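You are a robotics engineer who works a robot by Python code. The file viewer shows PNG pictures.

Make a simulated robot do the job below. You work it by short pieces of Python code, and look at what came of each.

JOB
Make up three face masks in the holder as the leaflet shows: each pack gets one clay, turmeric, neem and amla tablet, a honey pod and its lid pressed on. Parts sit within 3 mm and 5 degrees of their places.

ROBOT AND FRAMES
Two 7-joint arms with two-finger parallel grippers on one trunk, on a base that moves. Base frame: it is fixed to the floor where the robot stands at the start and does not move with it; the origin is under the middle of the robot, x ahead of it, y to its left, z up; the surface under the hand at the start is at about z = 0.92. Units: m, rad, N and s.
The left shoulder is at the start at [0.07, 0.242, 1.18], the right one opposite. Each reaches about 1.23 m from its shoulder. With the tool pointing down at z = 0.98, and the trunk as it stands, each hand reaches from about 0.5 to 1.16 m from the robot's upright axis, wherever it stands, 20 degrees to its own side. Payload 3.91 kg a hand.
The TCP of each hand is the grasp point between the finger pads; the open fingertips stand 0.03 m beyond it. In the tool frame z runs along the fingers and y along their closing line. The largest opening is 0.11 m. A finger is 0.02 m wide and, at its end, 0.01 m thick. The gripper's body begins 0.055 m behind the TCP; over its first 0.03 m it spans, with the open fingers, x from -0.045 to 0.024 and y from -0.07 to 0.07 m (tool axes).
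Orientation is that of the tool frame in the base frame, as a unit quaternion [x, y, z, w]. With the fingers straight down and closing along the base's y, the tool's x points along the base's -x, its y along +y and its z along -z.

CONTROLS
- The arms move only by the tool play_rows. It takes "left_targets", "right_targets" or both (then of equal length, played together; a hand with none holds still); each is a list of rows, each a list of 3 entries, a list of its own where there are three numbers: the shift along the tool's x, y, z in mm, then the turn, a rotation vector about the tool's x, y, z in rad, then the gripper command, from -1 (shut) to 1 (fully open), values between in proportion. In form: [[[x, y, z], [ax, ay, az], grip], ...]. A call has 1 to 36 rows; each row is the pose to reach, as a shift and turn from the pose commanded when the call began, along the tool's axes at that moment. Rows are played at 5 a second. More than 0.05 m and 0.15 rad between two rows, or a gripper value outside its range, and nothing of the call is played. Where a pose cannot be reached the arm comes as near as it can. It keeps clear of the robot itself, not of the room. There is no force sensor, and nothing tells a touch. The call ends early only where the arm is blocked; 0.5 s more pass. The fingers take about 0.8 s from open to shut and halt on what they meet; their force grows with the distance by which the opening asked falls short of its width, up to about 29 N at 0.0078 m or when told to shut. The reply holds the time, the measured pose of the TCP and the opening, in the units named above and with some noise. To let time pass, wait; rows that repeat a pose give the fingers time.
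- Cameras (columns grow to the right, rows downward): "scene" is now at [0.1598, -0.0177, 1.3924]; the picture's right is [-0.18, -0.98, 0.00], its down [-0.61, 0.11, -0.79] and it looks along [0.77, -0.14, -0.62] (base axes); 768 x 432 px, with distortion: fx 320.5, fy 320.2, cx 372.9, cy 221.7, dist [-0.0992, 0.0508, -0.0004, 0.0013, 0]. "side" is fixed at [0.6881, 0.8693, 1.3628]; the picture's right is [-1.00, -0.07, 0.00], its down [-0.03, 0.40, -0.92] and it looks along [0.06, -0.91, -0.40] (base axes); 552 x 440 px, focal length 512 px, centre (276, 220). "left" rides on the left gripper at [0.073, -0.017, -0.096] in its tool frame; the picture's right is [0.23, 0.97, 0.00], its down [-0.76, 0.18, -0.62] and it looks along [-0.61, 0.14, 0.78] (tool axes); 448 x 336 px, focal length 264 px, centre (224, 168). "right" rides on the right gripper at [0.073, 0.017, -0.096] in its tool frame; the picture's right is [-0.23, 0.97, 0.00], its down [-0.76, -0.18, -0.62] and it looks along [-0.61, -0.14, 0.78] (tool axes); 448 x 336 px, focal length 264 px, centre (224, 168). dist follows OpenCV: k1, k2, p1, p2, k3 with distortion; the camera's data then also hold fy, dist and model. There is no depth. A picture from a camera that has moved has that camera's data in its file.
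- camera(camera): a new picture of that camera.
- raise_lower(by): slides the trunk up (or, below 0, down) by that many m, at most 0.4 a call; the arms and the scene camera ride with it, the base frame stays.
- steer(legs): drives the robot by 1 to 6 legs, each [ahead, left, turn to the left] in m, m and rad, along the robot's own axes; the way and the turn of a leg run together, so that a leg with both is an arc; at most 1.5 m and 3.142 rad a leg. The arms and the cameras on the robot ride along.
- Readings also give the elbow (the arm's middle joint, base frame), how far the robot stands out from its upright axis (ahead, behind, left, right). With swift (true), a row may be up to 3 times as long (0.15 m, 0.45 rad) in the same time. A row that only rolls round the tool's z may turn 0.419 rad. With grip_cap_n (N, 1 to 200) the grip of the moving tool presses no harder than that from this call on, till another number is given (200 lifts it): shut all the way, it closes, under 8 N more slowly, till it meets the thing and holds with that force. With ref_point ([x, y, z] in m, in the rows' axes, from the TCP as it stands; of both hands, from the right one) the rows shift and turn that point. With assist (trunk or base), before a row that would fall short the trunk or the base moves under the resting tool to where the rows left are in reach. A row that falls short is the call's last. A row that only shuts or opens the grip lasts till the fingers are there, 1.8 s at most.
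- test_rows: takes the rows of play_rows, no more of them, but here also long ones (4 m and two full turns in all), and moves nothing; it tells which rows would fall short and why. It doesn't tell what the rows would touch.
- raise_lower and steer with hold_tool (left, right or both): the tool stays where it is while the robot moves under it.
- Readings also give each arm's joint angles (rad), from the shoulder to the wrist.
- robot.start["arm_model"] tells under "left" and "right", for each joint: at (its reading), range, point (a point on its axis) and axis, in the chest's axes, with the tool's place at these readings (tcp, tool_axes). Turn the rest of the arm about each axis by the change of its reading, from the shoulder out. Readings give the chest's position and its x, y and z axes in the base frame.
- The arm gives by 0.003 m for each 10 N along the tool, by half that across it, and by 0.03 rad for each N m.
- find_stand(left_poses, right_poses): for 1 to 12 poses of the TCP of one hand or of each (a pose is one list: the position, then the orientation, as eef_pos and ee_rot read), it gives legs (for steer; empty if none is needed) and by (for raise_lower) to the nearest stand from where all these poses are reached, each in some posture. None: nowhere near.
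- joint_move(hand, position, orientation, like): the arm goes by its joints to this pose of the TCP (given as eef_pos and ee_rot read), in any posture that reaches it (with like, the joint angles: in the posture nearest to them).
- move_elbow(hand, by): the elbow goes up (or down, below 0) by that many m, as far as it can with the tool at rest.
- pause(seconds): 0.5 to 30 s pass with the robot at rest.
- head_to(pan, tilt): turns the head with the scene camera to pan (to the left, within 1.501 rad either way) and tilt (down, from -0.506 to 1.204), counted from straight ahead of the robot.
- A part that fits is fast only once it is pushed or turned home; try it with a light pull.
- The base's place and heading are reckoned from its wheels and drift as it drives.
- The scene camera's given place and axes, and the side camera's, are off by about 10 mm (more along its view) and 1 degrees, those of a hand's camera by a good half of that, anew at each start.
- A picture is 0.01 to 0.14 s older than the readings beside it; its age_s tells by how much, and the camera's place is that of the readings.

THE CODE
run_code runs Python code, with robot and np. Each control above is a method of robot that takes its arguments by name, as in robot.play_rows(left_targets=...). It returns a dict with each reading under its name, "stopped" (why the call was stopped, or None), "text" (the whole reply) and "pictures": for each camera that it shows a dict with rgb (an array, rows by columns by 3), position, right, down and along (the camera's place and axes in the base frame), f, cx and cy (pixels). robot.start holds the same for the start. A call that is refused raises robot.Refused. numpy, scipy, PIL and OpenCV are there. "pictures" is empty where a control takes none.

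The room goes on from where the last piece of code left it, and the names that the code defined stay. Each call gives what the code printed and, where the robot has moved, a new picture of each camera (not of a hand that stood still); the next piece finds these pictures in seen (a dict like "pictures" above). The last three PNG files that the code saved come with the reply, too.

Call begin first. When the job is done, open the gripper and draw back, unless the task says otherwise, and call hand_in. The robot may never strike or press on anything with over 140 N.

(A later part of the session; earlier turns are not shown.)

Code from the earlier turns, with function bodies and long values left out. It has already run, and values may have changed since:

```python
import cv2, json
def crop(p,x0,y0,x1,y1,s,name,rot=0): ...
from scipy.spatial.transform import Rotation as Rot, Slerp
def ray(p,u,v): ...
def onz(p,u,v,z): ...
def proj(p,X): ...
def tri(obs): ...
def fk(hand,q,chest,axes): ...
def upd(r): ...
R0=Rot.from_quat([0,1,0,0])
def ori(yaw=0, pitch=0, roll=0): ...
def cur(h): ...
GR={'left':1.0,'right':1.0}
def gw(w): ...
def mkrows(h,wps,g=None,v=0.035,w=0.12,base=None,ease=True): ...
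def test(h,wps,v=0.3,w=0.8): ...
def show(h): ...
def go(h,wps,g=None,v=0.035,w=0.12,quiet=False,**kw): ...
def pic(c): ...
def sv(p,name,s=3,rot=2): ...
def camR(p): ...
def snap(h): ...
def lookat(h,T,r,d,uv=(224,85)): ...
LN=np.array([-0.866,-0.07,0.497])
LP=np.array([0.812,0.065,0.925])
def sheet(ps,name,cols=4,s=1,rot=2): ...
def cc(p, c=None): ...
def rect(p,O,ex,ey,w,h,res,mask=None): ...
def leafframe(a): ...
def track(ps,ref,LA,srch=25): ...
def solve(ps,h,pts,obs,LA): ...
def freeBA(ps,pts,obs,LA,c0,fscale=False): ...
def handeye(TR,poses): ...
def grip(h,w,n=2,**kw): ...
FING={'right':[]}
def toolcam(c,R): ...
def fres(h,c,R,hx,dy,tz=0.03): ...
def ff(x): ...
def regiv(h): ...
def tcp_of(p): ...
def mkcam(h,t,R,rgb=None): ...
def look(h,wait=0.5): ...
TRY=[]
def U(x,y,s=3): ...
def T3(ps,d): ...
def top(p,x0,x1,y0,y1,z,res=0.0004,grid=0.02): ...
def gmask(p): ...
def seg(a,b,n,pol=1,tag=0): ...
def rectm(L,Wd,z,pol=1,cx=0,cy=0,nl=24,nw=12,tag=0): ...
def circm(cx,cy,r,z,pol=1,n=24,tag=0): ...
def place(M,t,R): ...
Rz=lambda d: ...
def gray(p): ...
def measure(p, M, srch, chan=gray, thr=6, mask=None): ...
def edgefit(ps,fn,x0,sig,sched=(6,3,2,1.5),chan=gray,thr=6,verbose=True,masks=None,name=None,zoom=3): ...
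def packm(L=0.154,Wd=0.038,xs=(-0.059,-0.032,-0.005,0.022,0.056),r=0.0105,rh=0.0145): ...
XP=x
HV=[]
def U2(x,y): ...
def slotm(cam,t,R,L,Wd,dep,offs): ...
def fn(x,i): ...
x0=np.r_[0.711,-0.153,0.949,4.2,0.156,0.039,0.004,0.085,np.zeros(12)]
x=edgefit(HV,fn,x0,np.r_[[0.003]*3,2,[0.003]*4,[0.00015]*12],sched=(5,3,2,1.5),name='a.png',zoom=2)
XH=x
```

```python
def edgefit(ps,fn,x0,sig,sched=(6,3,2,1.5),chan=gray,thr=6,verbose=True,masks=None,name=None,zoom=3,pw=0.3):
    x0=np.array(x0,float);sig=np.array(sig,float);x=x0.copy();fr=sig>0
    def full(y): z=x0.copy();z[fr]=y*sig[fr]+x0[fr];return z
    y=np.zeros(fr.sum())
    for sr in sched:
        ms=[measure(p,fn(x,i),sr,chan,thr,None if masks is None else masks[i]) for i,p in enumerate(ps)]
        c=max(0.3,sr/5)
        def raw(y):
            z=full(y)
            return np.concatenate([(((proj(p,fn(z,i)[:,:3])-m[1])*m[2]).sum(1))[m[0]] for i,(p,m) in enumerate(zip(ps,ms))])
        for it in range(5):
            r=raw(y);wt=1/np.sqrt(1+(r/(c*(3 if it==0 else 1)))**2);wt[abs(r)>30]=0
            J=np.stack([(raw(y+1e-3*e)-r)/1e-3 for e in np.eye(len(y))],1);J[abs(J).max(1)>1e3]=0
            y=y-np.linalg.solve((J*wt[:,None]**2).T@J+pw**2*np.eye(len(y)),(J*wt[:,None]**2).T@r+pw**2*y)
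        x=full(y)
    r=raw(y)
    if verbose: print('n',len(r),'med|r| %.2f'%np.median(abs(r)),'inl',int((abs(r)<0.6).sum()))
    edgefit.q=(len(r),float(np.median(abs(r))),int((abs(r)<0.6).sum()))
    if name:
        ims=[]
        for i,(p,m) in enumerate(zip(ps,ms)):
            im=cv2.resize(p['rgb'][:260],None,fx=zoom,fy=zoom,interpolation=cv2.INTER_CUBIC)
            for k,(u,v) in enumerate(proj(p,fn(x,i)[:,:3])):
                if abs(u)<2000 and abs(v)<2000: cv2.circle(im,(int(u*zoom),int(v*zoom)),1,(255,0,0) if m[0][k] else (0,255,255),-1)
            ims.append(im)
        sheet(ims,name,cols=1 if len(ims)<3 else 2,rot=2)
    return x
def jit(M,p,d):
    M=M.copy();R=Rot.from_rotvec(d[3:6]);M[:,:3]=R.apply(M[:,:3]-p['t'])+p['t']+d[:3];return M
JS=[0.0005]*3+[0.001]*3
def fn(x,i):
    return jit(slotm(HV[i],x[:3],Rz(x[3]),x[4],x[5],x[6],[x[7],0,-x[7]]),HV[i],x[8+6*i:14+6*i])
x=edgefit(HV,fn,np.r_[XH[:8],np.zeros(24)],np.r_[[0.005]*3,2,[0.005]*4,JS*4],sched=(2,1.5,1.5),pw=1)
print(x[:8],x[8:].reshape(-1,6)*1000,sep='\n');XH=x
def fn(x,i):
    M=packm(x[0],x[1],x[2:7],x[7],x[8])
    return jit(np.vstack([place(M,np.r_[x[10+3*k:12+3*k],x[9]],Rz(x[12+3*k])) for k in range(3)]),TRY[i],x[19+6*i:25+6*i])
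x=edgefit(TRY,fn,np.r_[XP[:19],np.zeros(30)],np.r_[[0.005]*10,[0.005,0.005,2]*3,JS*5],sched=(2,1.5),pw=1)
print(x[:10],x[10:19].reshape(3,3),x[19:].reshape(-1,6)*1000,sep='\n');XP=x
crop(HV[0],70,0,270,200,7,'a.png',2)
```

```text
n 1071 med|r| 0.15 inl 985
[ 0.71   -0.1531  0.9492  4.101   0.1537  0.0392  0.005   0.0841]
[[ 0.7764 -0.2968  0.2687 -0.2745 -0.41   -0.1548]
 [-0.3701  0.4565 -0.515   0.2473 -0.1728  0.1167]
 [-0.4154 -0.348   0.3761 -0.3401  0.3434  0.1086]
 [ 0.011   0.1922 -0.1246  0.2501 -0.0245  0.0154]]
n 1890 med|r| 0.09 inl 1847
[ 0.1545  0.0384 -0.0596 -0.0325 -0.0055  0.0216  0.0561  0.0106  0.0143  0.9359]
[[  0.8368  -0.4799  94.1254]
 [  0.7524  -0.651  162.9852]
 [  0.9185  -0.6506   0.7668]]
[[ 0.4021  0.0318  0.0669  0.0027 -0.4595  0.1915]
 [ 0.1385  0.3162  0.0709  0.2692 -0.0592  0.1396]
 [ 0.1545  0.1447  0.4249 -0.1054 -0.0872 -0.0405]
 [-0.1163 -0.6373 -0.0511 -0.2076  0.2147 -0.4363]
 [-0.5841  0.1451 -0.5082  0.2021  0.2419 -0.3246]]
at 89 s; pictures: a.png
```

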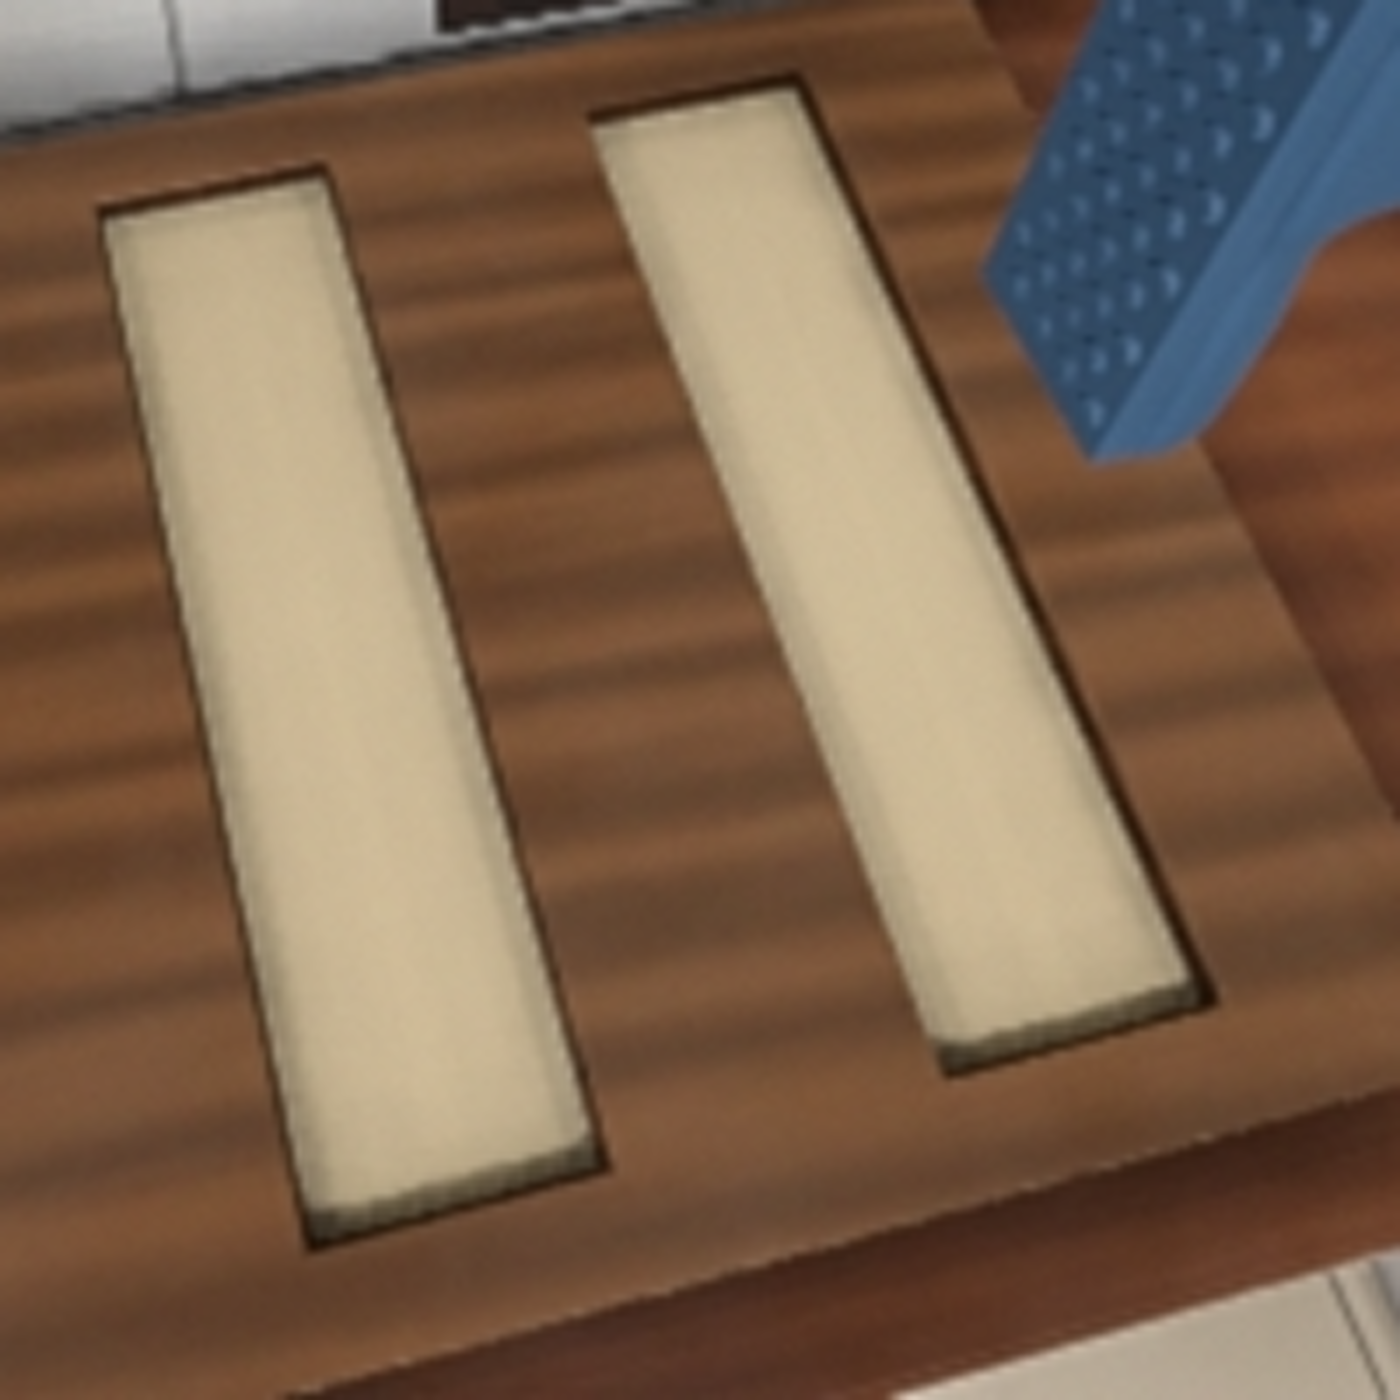

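```python
def slotm(cam,t,R,L,Wd,offs):
    M=np.vstack([rectm(L,Wd,0,1,0,o,nl=30,nw=16) for o in offs]);near=M[:,0]<-L/2+1e-6
    M=place(M,t,R)
    nrm=np.cross(M[:,3:6],[0,0,1.])
    v=cam['position']-M[:,:3];vis=-(v*nrm).sum(1)/v[:,2]
    M[(vis>0)|near,6]=-1
    M[np.where(near,vis<-0.2,(vis>-0.15)&(vis<0.15)),:3]+=10
    return M
def fn(x,i):
    return jit(slotm(HV[i],x[:3],Rz(x[3]),x[4],x[5],[x[7],0,-x[7]]),HV[i],x[8+6*i:14+6*i])
x0=np.r_[XH[:8],np.zeros(24)];x0[4]=0.156;x0[0]-=0.0007
x=edgefit(HV,fn,x0,np.r_[[0.005]*3,2,[0.005]*4,JS*4],sched=(3,2,1.5,1.5),pw=1,name='a.png',zoom=2)
print(x[:8],x[8:].reshape(-1,6)*1000,sep='\n');XH=x
```

```text
n 702 med|r| 0.11 inl 698
[ 0.7099 -0.1531  0.9489  4.0964  0.1548  0.0395  0.005   0.0843]
[[ 0.3554 -0.25    0.3626 -0.146  -0.2327 -0.1948]
 [-0.1489  0.5175 -0.5041  0.2953  0.2563 -0.0044]
 [-0.4472 -0.4977  0.2753 -0.1095  0.3395  0.2706]
 [ 0.2468  0.2301 -0.1363  0.2322 -0.2149  0.0363]]
at 89 s; pictures: a.png
```

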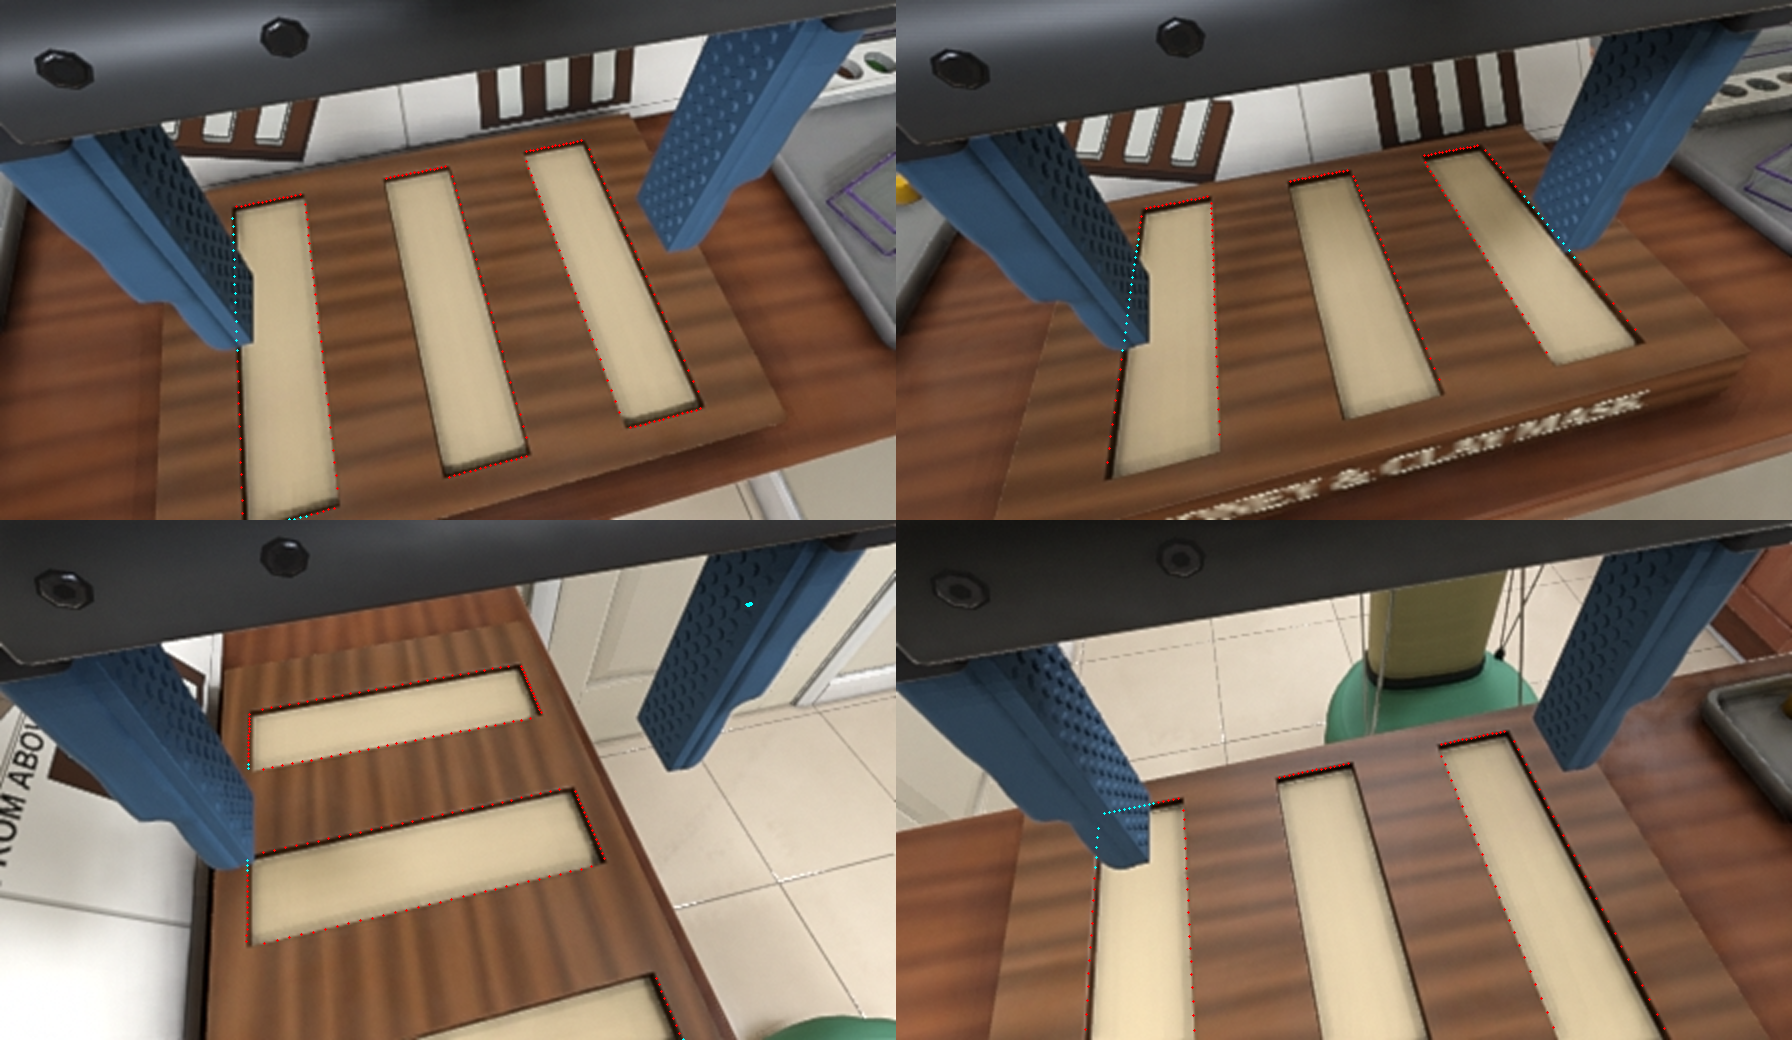

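```python
PK=dict(L=0.1543,Wd=0.0383,xs=(-0.0595,-0.0325,-0.0055,0.0215,0.056),r=0.0106,rh=0.0143)
PM=packm(**PK)
PACK={k:np.r_[XP[10+3*i:12+3*i],XP[9],XP[12+3*i]] for i,k in enumerate('ABC')}
HOLD=np.r_[XH[:4]]
def slot(k,H=None):
    H=HOLD if H is None else H
    return H[:3]+Rz(H[3]).apply([0,0.0843*(1-k),0])   # k=0 left,1 middle,2 right
def fitpack(v,x0,name=None,sched=(5,3,2,1.5),sz=0.0005,M=None,tilt=0.1):
    M=PM if M is None else M
    fn=lambda x,i:place(M,x[:3],Rz(x[3])*Rot.from_euler('xy',x[4:6],degrees=True))
    return edgefit([v],fn,np.r_[x0[:4],0,0],[0.004,0.004,sz,3,tilt,tilt],sched=sched,pw=1,name=name,zoom=3)
a=PACK['A']
go('right',[([0.70,-0.30,1.10],ori(-130)),([0.76,-0.46,1.08],ori(-86)),([a[0],a[1],1.02],ori(a[3]-180))],g=gw(0.046))
v=look('right');x=fitpack(v,a,'a.png');print(x)
```

```text
right [ 0.8359 -0.4787  1.0163] yaw,roll,pitch [-85.87  -0.16  -0.01] w 0.046 elbow [0.3362, -0.5789, 1.2666] q [1.089, 1.211, -1.199, 1.508, -1.731, 1.473, -1.365]
n 161 med|r| 0.09 inl 160
[ 0.836  -0.4806  0.9361 94.1843  0.0027  0.0053]
at 94 s; pictures: scene, right, side, a.png
```

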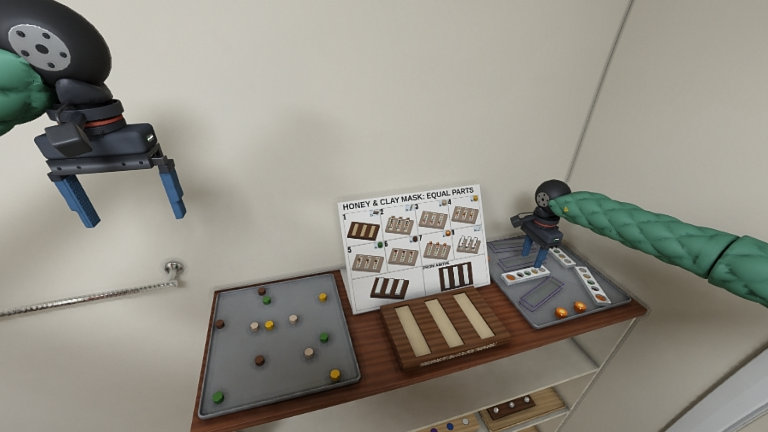

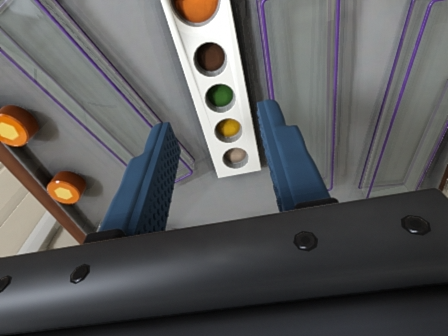

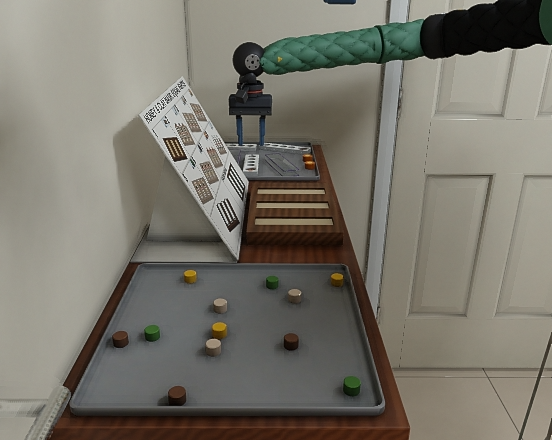

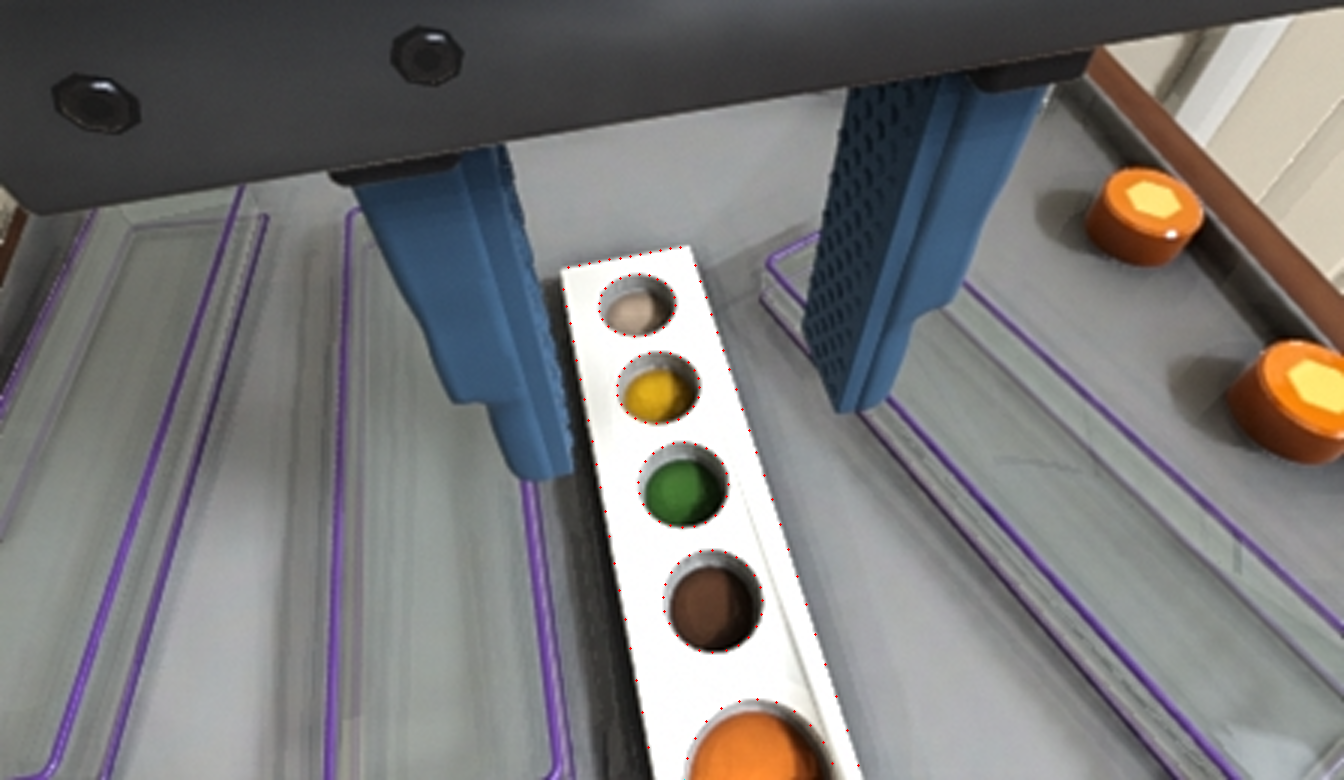

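```python
def hv(x,z,dx=0,dy=0): return np.r_[x[:2],z]+Rz(x[3]).apply([dx,dy,0])
go('right',[(hv(x,0.979,0,0.001),ori(x[3]-180))],g=gw(0.044),v=0.015)
v=look('right');x=fitpack(v,a);print(x, 'rel',Rz(x[3]).inv().apply(v['t']-x[:3]))
go('right',[(hv(x,x[2]+0.0228,0,0.001),ori(x[3]-180))],v=0.007)
v=look('right');x=fitpack(v,a,'a.png');print(x, 'rel',Rz(x[3]).inv().apply(v['t']-x[:3]))
```

```text
right [ 0.836  -0.4808  0.9788] yaw,roll,pitch [-85.87   0.17  -0.16] w 0.0437 elbow [0.3421, -0.574, 1.2598] q [1.061, 1.199, -1.23, 1.484, -1.74, 1.407, -1.372]
n 164 med|r| 0.21 inl 156
[ 0.8357 -0.4802  0.9361 94.098  -0.0002  0.0096] rel [-0.001   0.0001  0.042 ]
right [ 0.8352 -0.4789  0.9613] yaw,roll,pitch [-85.87   0.17  -0.16] w 0.0437 elbow [0.3435, -0.5738, 1.2531] q [1.045, 1.19, -1.236, 1.473, -1.747, 1.386, -1.374]
n 139 med|r| 0.28 inl 127
[ 0.8351 -0.4797  0.9359 94.1265 -0.0008  0.0063] rel [-0.     -0.0004  0.0257]
at 98 s; pictures: scene, right, side, a.png
```

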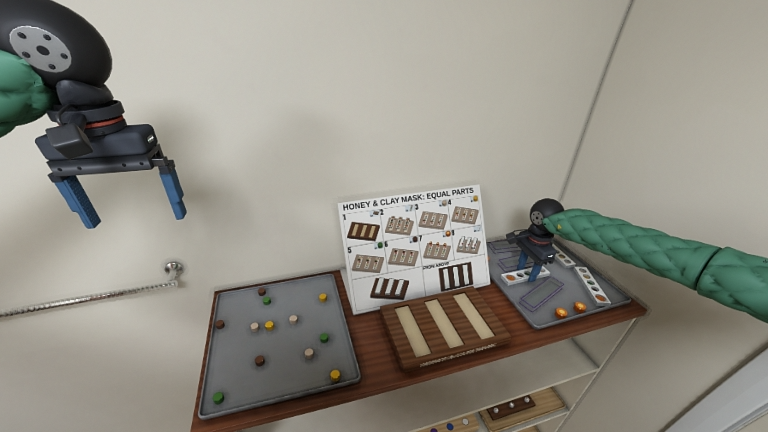

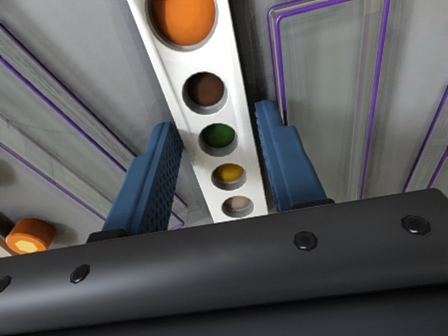

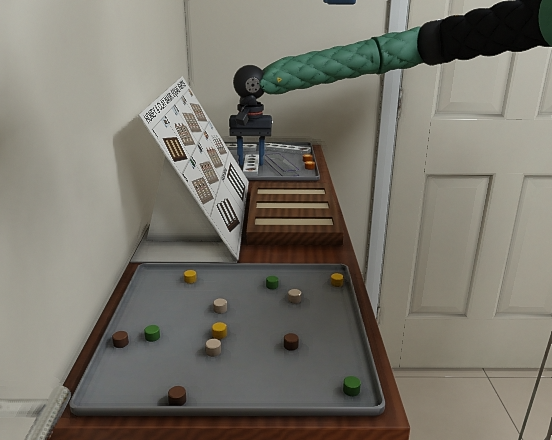

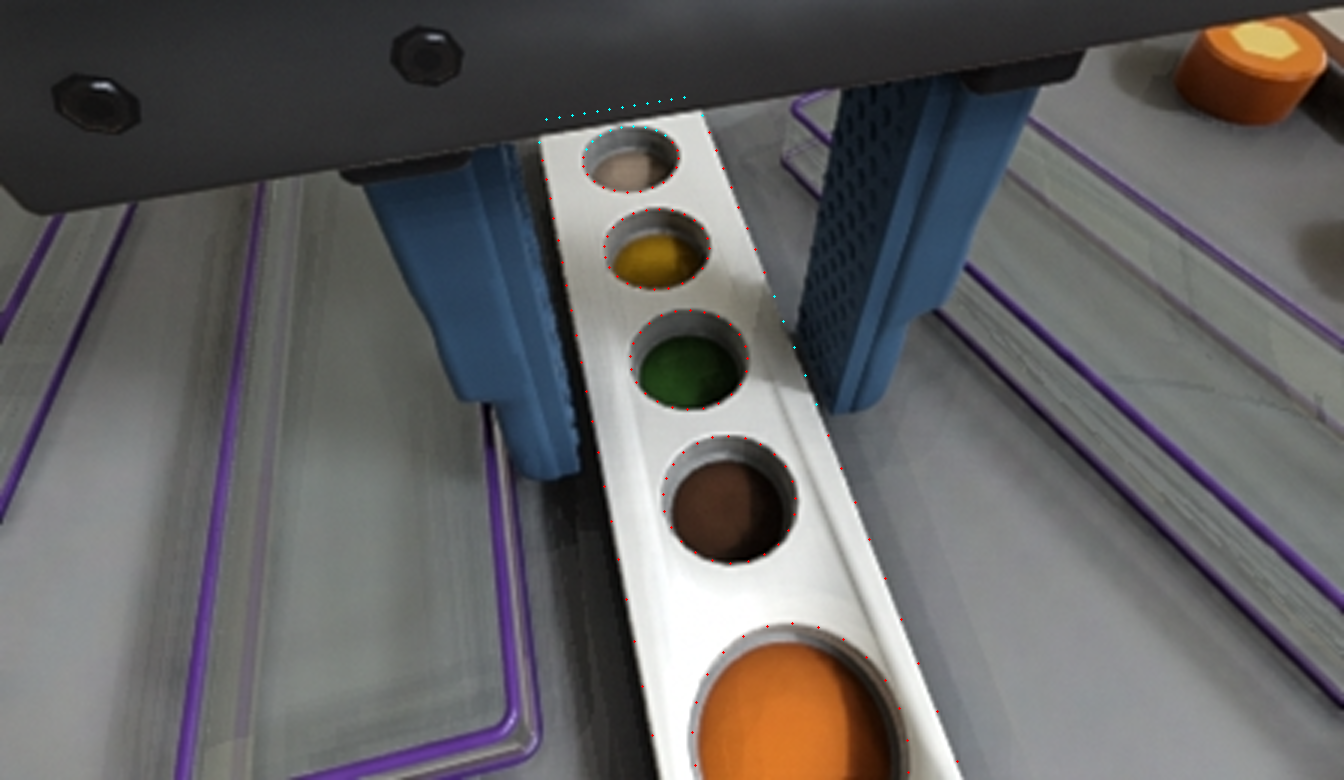

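```python
def rel(h,d,rv=(0,0,0),n=1,hold=0,**kw):
    # shift d (base frame, m), rotation vector rv (base frame, deg), from the commanded pose
    p,r=cur(h);dl=r.inv().apply(d)*1000;rl=r.inv().apply(np.radians(rv))
    rows=[[(dl*(i+1)/n).tolist(),(rl*(i+1)/n).tolist(),GR[h]] for i in range(n)]
    rows+=[rows[-1]]*hold
    return upd(robot.play_rows(**{h+'_targets':rows},**kw))
rel('right',[-0.0007,0,-0.0025])
v=look('right');x=fitpack(v,a);print(x, 'rel',Rz(x[3]).inv().apply(v['t']-x[:3]))
print(grip('right',0,n=1,grip_cap_n=15))
v=look('right');x=fitpack(v,a);print(x, 'rel',Rz(x[3]).inv().apply(v['t']-x[:3]),v['w'])
rel('right',[0,0,0.05],n=5)
v=look('right');show('right')
def inhand(v,x0,name=None,sched=(5,3,2,1.5),M=None):
    # pack pose in the tool frame: x0=(tx,ty,tz,yaw,rx,ry)
    M=PM if M is None else M
    fn=lambda x,i:place(M,*fromtool(v,x))
    return edgefit([v],fn,x0,[0.004,0.002,0.004,2,3,3],sched=sched,pw=1,name=name,zoom=3)
def fromtool(v,x):
    # frame F: tool frame turned so z is up (x forward = tool -x)
    RF=v['R']*R0.inv()
    return v['t']+RF.apply(x[:3]),RF*Rz(x[3])*Rot.from_euler('xy',x[4:6],degrees=True)
ih=inhand(v,[0,0,-0.023,180,0,0],'a.png');print(ih)
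```

```text
n 127 med|r| 0.27 inl 106
[ 0.8357 -0.4799  0.9363 94.133   0.0004  0.0199] rel [-0.      0.0014  0.024 ]
0.0375
n 124 med|r| 0.31 inl 105
[ 0.8342 -0.4807  0.9361 94.031   0.001   0.011 ] rel [ 0.0003 -0.0003  0.0235] 0.0375
right [ 0.834  -0.4814  1.0087] yaw,roll,pitch [-85.88  -0.18   0.13] w 0.0375 elbow [0.3343, -0.5797, 1.2658] q [1.086, 1.211, -1.211, 1.506, -1.735, 1.457, -1.367]
n 124 med|r| 0.30 inl 106
[ -0.0001  -0.0001  -0.023  179.8965  -0.1628  -0.3478]
at 103 s; pictures: scene, right, side, a.png
```

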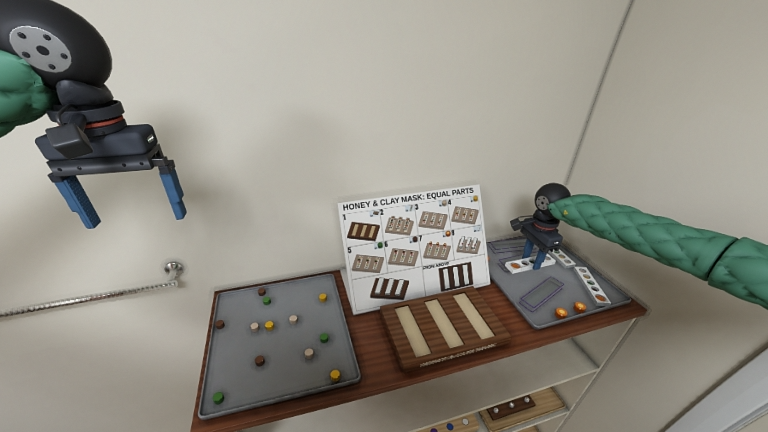

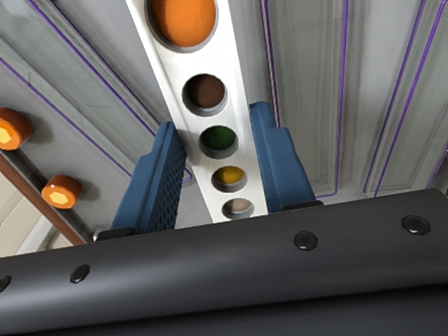

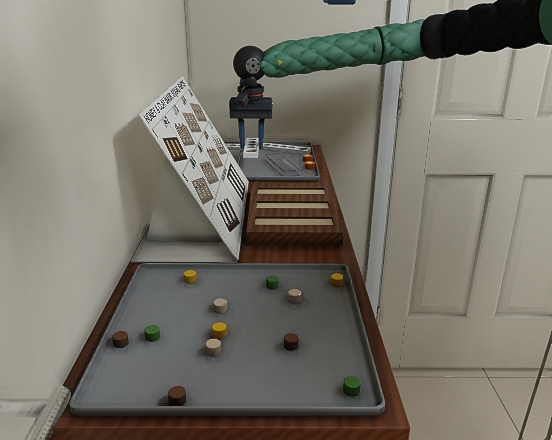

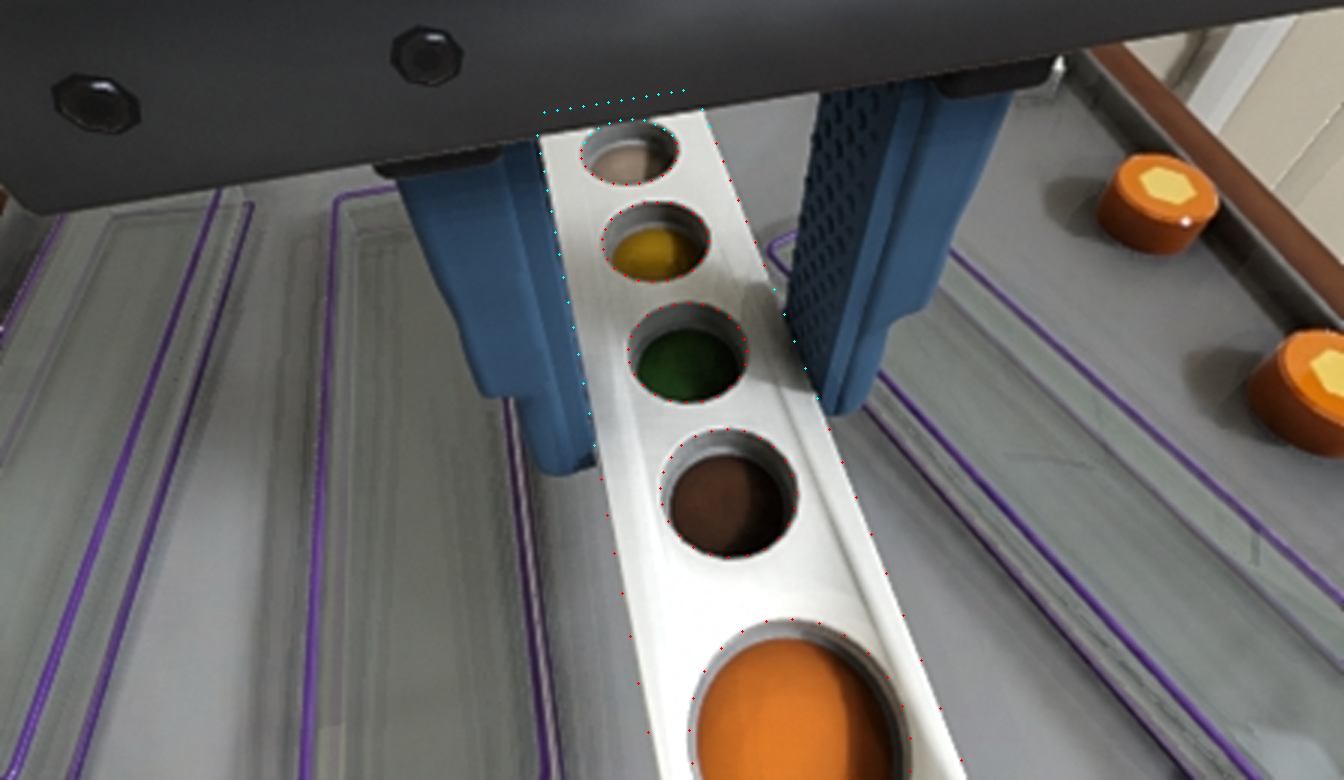

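```python
_measure=measure
BIAS={'right':0.0,'left':0.0}
def measure(p,M,srch,chan=gray,thr=6,mask=None):
    ok,uv,n=_measure(p,M,srch,chan,thr,mask)
    pol=np.where(abs(M[:,6])==1,M[:,6],0)
    return ok,uv-n*(pol*BIAS.get(p.get('hand'),0))[:,None],n
VH=v
def fn(x,i):
    M=packm(x[0],x[1],x[2:7],x[7],x[8])
    if i==5: return place(M,*fromtool(VH,x[49:55]))
    return jit(np.vstack([place(M,np.r_[x[10+3*k:12+3*k],x[9]],Rz(x[12+3*k])) for k in range(3)]),TRY[i],x[19+6*i:25+6*i])
for b in(0,0.2,0.35,0.5):
    BIAS['right']=b
    x=edgefit(TRY+[VH],fn,np.r_[XP[:19],np.zeros(30),ih],np.r_[[0.005]*10,[0.005,0.005,2]*3,JS*5,0.004,0.002,0.004,2,3,3],sched=(2,1.5),pw=1)
    print(b,x[:10]*1000,x[49:52]*1000,x[52:])
    edgefit([VH],lambda y,i:place(packm(x[0],x[1],x[2:7],x[7],x[8]),*fromtool(VH,y)),x[49:55],[0.004,0.002,0.004,2,3,3],sched=(1.5,),pw=1)
```

```text
n 2012 med|r| 0.10 inl 1959
0 [154.5297  38.3383 -59.5675 -32.5304  -5.4849  21.5691  56.0385  10.6711  14.3767 935.9063] [ -0.0051  -0.1643 -23.1121] [179.8929  -0.4127  -0.2554]
n 124 med|r| 0.21 inl 112
n 2008 med|r| 0.08 inl 1975
0.2 [154.1284  37.8795 -59.6126 -32.5774  -5.549   21.5061  56.0409  10.8816  14.5202 935.8869] [  0.1376  -0.2803 -23.4471] [179.9482  -0.0521  -0.0109]
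n 124 med|r| 0.12 inl 120
n 2005 med|r| 0.09 inl 1975
0.35 [153.8243  37.5511 -59.6438 -32.6085  -5.5808  21.4782  56.0306  11.0316  14.6456 935.8797] [  0.1443  -0.3006 -23.4829] [179.9545   0.2177  -0.0292]
n 124 med|r| 0.10 inl 119
n 2000 med|r| 0.10 inl 1973
0.5 [153.5225  37.2185 -59.6742 -32.6376  -5.6041  21.453   56.0119  11.1806  14.7943 935.8734] [  0.0534  -0.273  -23.3383] [179.9238   0.4706  -0.1584]
n 123 med|r| 0.15 inl 113
at 103 s; pictures: none, as the robot has not moved
```

```python
BIAS['right']=0.23
PK=dict(L=0.15405,Wd=0.03785,xs=(-0.0596,-0.03257,-0.00554,0.0215,0.05603),r=0.0109,rh=0.01455);PM=packm(**PK)
def fn(x,i):
    return jit(slotm(HV[i],x[:3],Rz(x[3]),x[4],x[5],[x[7],0,-x[7]]),HV[i],x[8+6*i:14+6*i])
x=edgefit(HV,fn,np.r_[XH[:8],np.zeros(24)],np.r_[[0.005]*3,2,[0.005]*4,JS*4],sched=(2,1.5,1.5),pw=1)
print(x[:8]*1000);XH=x;HOLD=XH[:4].copy();SL=dict(L=x[4],Wd=x[5],pitch=x[7])
def slot(k,H=None):
    H=HOLD if H is None else H
    return H[:3]+Rz(H[3]).apply([0,SL['pitch']*(1-k),0])
sp=slot(2)
go('right',[([0.78,-0.48,1.06],ori(-100)),([0.71,-0.42,1.06],ori(-150)),([sp[0],sp[1],1.04],ori(HOLD[3]-180))],v=0.025,w=0.1)
go('right',[([sp[0],sp[1],1.005],ori(HOLD[3]-180))],v=0.012)
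v=look('right');ih=inhand(v,ih);print(ih)
def heldmask(v,ih,L=0.154,Wd=0.038,H=0.012,grow=3):
    t,R=fromtool(v,ih)
    X=np.array([[x,y,z] for x in(-L/2,L/2) for y in(-Wd/2,Wd/2) for z in(0,-H)])
    m=np.zeros((336,448),np.uint8);cv2.fillConvexPoly(m,cv2.convexHull(np.round(proj(v,R.apply(X)+t)-0.5).astype(np.int32)),255)
    return 255-cv2.dilate(m,np.ones((2*grow+1,2*grow+1)))
def fithold(v,mask=None,name=None,ks=(0,1,2),sched=(4,2,1.5),sz=0.0005):
    fn=lambda x,i:jit(slotm(v,x[:3],Rz(x[3]),SL['L'],SL['Wd'],[SL['pitch']*(1-k) for k in ks]),v,np.r_[0,0,0,x[4:6],0])
    return edgefit([v],fn,np.r_[HOLD,0,0],[0.003,0.003,sz,1,0.001,0.001],sched=sched,pw=1,name=name,masks=[mask])
x=fithold(v,heldmask(v,ih),'a.png');print(x,HOLD)
```

```text
n 701 med|r| 0.11 inl 685
[ 709.8522 -153.1176  949.1465 4096.5032  155.0947   39.4769    4.9932   84.4323]
right [ 0.7143 -0.2348  1.0389] yaw,roll,pitch [-175.87   -0.11   -0.12] w 0.0375 elbow [0.3415, -0.5727, 1.2576] q [1.068, 1.204, -1.222, 2.056, -1.791, 1.536, 0.754]
right [ 0.7167 -0.2377  1.0059] yaw,roll,pitch [-175.76   -0.11   -0.12] w 0.0375 elbow [0.3408, -0.5728, 1.2442] q [1.03, 1.194, -1.237, 2.03, -1.827, 1.494, 0.74]
n 123 med|r| 0.16 inl 122
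[ -0.      -0.0001  -0.023  179.828   -0.0212  -0.3912]
n 82 med|r| 0.12 inl 82
[ 0.7101 -0.1534  0.9491  4.05   -0.0001 -0.0001] [ 0.7099 -0.1531  0.9491  4.0965]
at 108 s; pictures: scene, right, side, a.png
```

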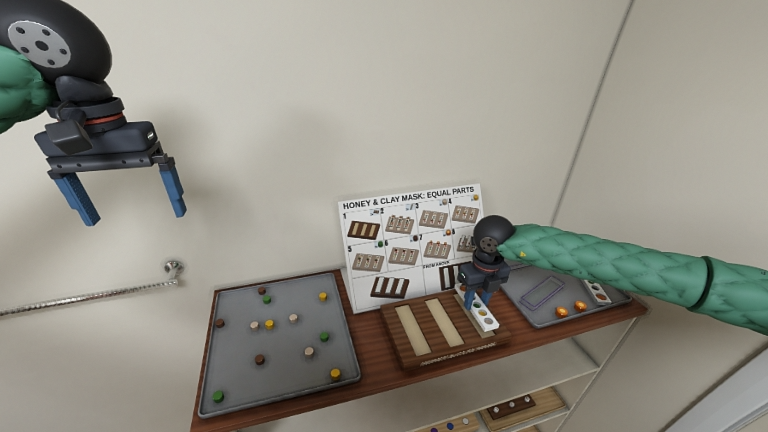

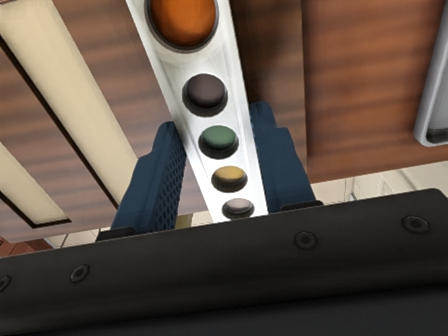

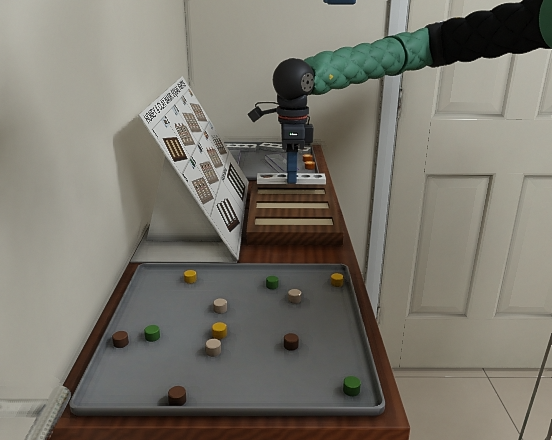

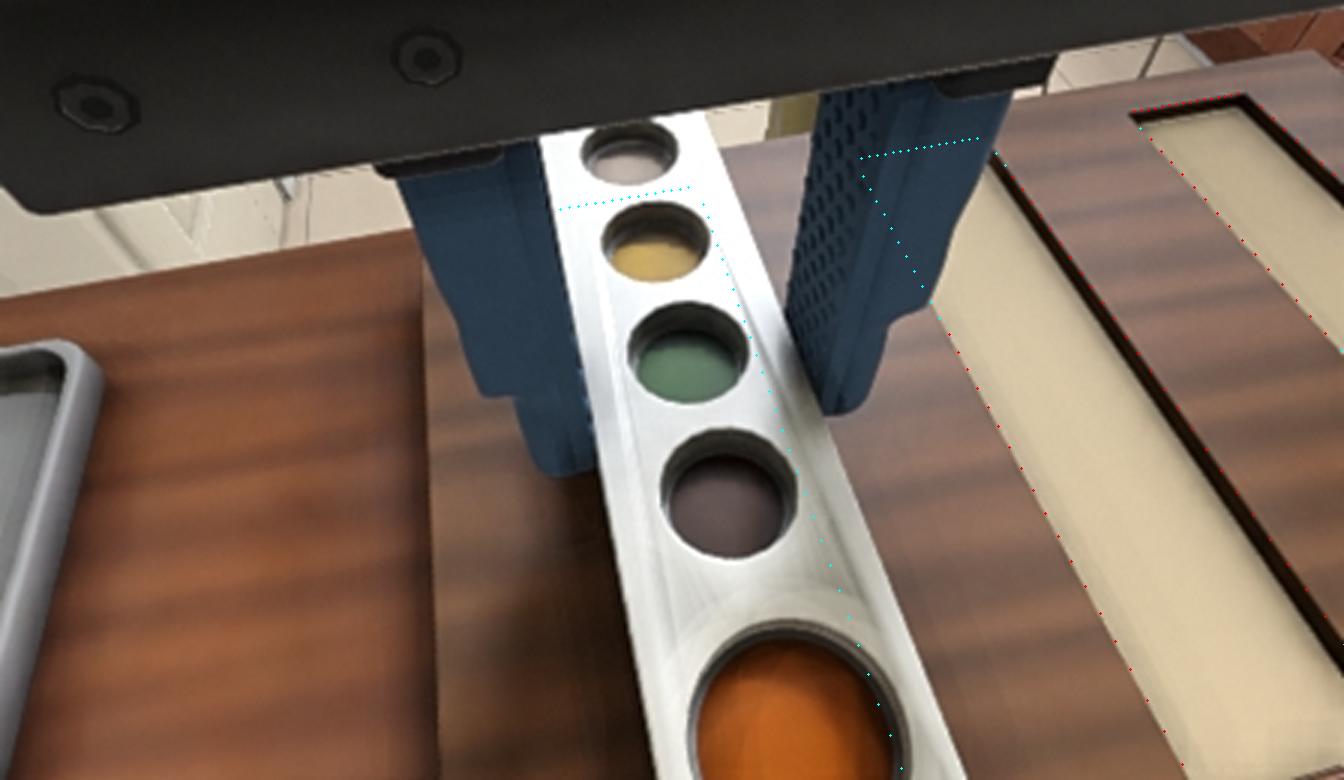

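```python
def packerr(k,ks=(0,1,2),name=None,wait=0.5):
    global ih
    v=look('right',wait);vb=dict(verbose=False)
    import io,contextlib
    with contextlib.redirect_stdout(io.StringIO()):
        ih=inhand(v,ih,sched=(3,1.5));q1=edgefit.q
        H=fithold(v,heldmask(v,ih),name,ks);q2=edgefit.q
    t,R=fromtool(v,ih);e=t-slot(k,H);ang=(Rz(H[3]).inv()*R).as_rotvec(degrees=True)
    print('err mm',np.round(Rz(H[3]).inv().apply(e)*1000,2),'ang',np.round(ang,2),'H',np.round((H[:3]-HOLD[:3])*1000,2),'ih',np.round(ih[:3]*1000,2),np.round(ih[3:],2),q1[2],q2[2])
    return e,ang,v
e,ang,v=packerr(2)
for d in ([0.001,0,0],[-0.001,0,0],[0,0.001,0],[0,-0.001,0],[0,0,-0.005],[0,0,-0.005]):
    rel('right',d);print(d,end=' ');e,ang,v=packerr(2)
```

```text
err mm [ 0.26 -0.62 33.85] ang [ 0.14 -0.52  0.01] H [ 0.26 -0.3  -0.01] ih [ -0.03  -0.14 -23.02] [179.82   0.03  -0.39] 121 82
[0.001, 0, 0] err mm [ 1.86 -0.76 34.23] ang [ 0.1  -0.47  0.07] H [0.29 0.26 0.03] ih [ -0.01  -0.15 -23.07] [179.82   0.02  -0.36] 122 83
[-0.001, 0, 0] err mm [ 0.98 -0.27 33.96] ang [ 0.11 -0.48  0.06] H [ 0.1  -0.64  0.03] ih [ -0.01  -0.15 -23.09] [179.85  -0.04  -0.36] 122 83
[0, 0.001, 0] err mm [ 1.01 -0.23 33.97] ang [ 0.11 -0.47  0.08] H [ 0.09 -0.61  0.01] ih [  0.    -0.15 -23.11] [179.85  -0.04  -0.34] 122 83
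[0, -0.001, 0] err mm [ 0.97 -0.22 33.96] ang [ 0.11 -0.47  0.07] H [ 0.14 -0.61 -0.  ] ih [  0.    -0.15 -23.11] [179.86  -0.03  -0.35] 121 83
[0, 0, -0.005] err mm [ 0.75  0.21 28.06] ang [ 0.04 -0.42  0.02] H [ 0.02  0.34 -0.1 ] ih [  0.02  -0.16 -23.14] [179.87  -0.04  -0.31] 122 80
[0, 0, -0.005] err mm [ 2.11  0.16 23.21] ang [ 0.05 -0.47  0.1 ] H [-0.61  0.3   0.14] ih [ -0.    -0.15 -23.09] [179.85  -0.07  -0.35] 122 67
at 115 s; pictures: scene, right, side
```

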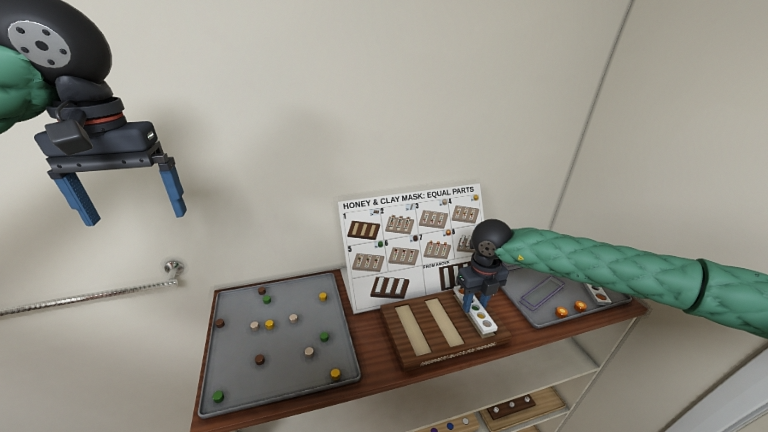

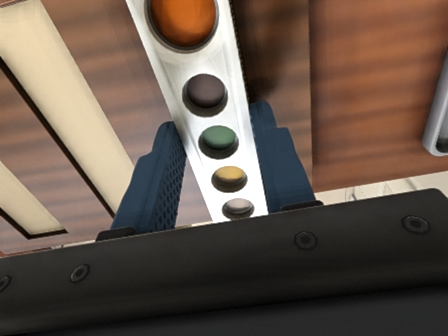

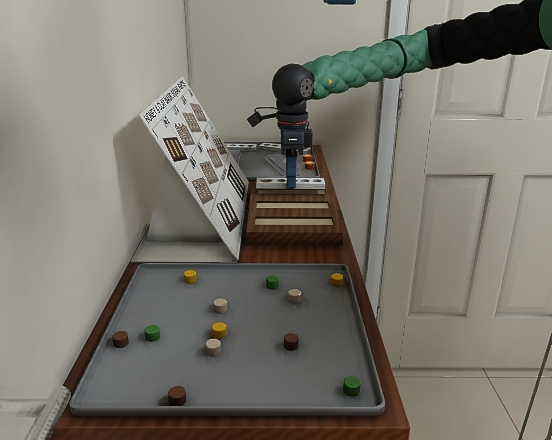

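```python
go('right',[([sp[0],sp[1],1.06],None),([0.72,-0.50,1.10],None)],v=0.025)
viewsL=[(5,35,0,0.3),(35,35,0,0.3),(55,25,0,0.32),(30,5,0,0.32),(0,5,0,0.34),(-25,15,0,0.32),(-40,30,0,0.34),(-20,45,0,0.3),(5,30,25,0.32),(5,30,-25,0.3),(20,20,-20,0.3),(10,20,20,0.32),(0,25,0,0.40),(0,25,0,0.27)]
WL=[]
for y,pt,ro,d in viewsL:
    r=ori(y,pt,ro);t=lookat('left',[0.875,-0.09,1.02],r,d);WL.append((t,r))
    print(t,round((t+r.apply([0,0,0.03])-LP)@LN,3),end=' ')
    print(robot.test_rows(left_targets=mkrows('left',[([0.72,0.1,1.25],ori(0,20)),(t,r)],v=0.3,w=0.8))['text'][:150])
```

```text
right [ 0.7197 -0.503   1.1   ] yaw,roll,pitch [-175.64   -0.11   -0.12] w 0.0375 elbow [0.2224, -0.6198, 1.329] q [1.066, 1.461, -1.136, 1.782, -1.641, 1.508, 0.241]
[ 0.745  -0.1085  1.1517] 0.156 every row is in reach
[ 0.7717 -0.171   1.1517] 0.139 every row is in reach
[ 0.8131 -0.1937  1.1864] 0.127 every row is in reach
[ 0.8307 -0.1257  1.2176] 0.126 every row is in reach
[ 0.8102 -0.1004  1.2356] 0.15 every row is in reach
[ 0.79   -0.06    1.2048] 0.147 every row is in reach
[ 0.7535 -0.0017  1.188 ] 0.164 every row is in reach
[ 0.7298 -0.0447  1.1269] 0.152 every row is in reach
[ 0.7474 -0.175   1.157 ] 0.163 every row is in reach
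[ 0.7517 -0.0467  1.1522] 0.148 every row is in reach
[ 0.7715 -0.0761  1.1738] 0.145 every row is in reach
[ 0.783  -0.1758  1.1827] 0.149 every row is in reach
[ 0.6977 -0.1054  1.2423] 0.244 every row is in reach
[ 0.7901 -0.0946  1.1515] 0.118 every row is in reach
at 118 s; pictures: scene, right, side
```

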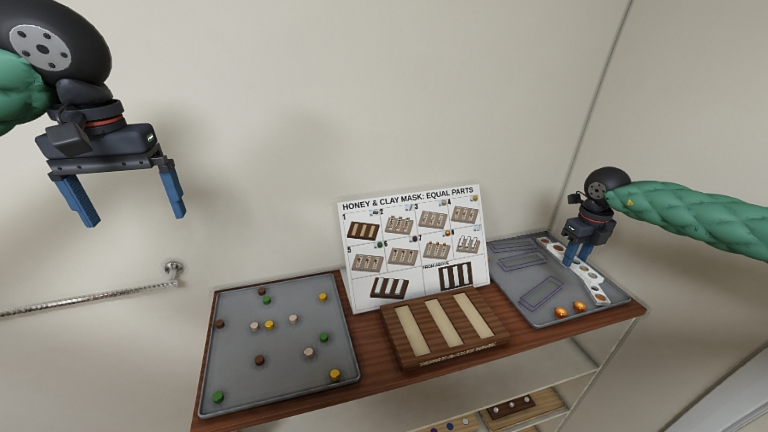

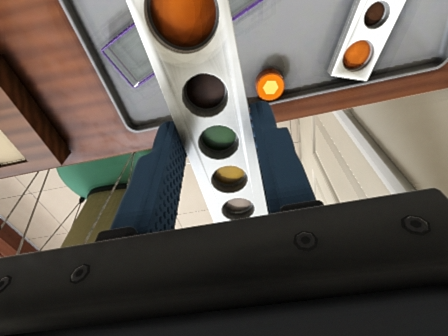

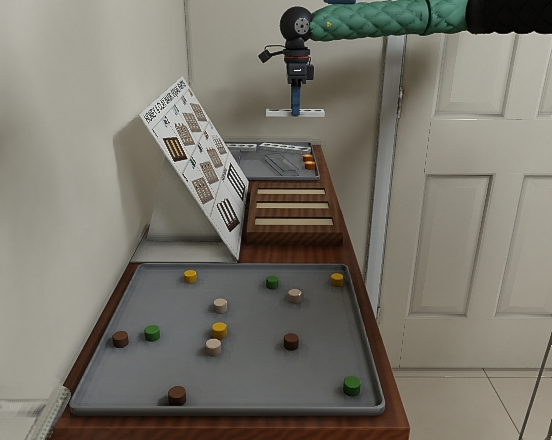

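```python
go('left',[([0.78,0.10,1.32],ori(0,45))])
FING['left']=[]
for w in (0.11,0.07,0.04,0.02):
    grip('left',w,4);FING['left'].append(snap('left'))
sheet([p['rgb'][60:260,60:400] for p in FING['left']],'b.png',cols=2,s=2.5,rot=0)
grip('left',0.11)
CALL=[]
for t,r in WL:
    go('left',[(t,r)],quiet=True);upd(robot.pause(seconds=0.5))
    CALL.append(snap('left'))
show('left');sheet(CALL,'a.png')
```

```text
left [0.7804 0.1005 1.3224] yaw,roll,pitch [-0.11  0.04 45.03] w 0.1101 elbow [0.6304, 0.6056, 1.4148] q [1.684, 0.45, -1.468, 2.077, -2.204, 1.672, -1.583]
left [ 0.7889 -0.0933  1.1506] yaw,roll,pitch [-0.05 -0.22 25.07] w 0.1101 elbow [0.6723, 0.4094, 1.3946] q [1.66, 0.084, -1.702, 1.693, -1.948, 1.452, -1.487]
at 156 s; pictures: scene, left, side, b.png, a.png
```

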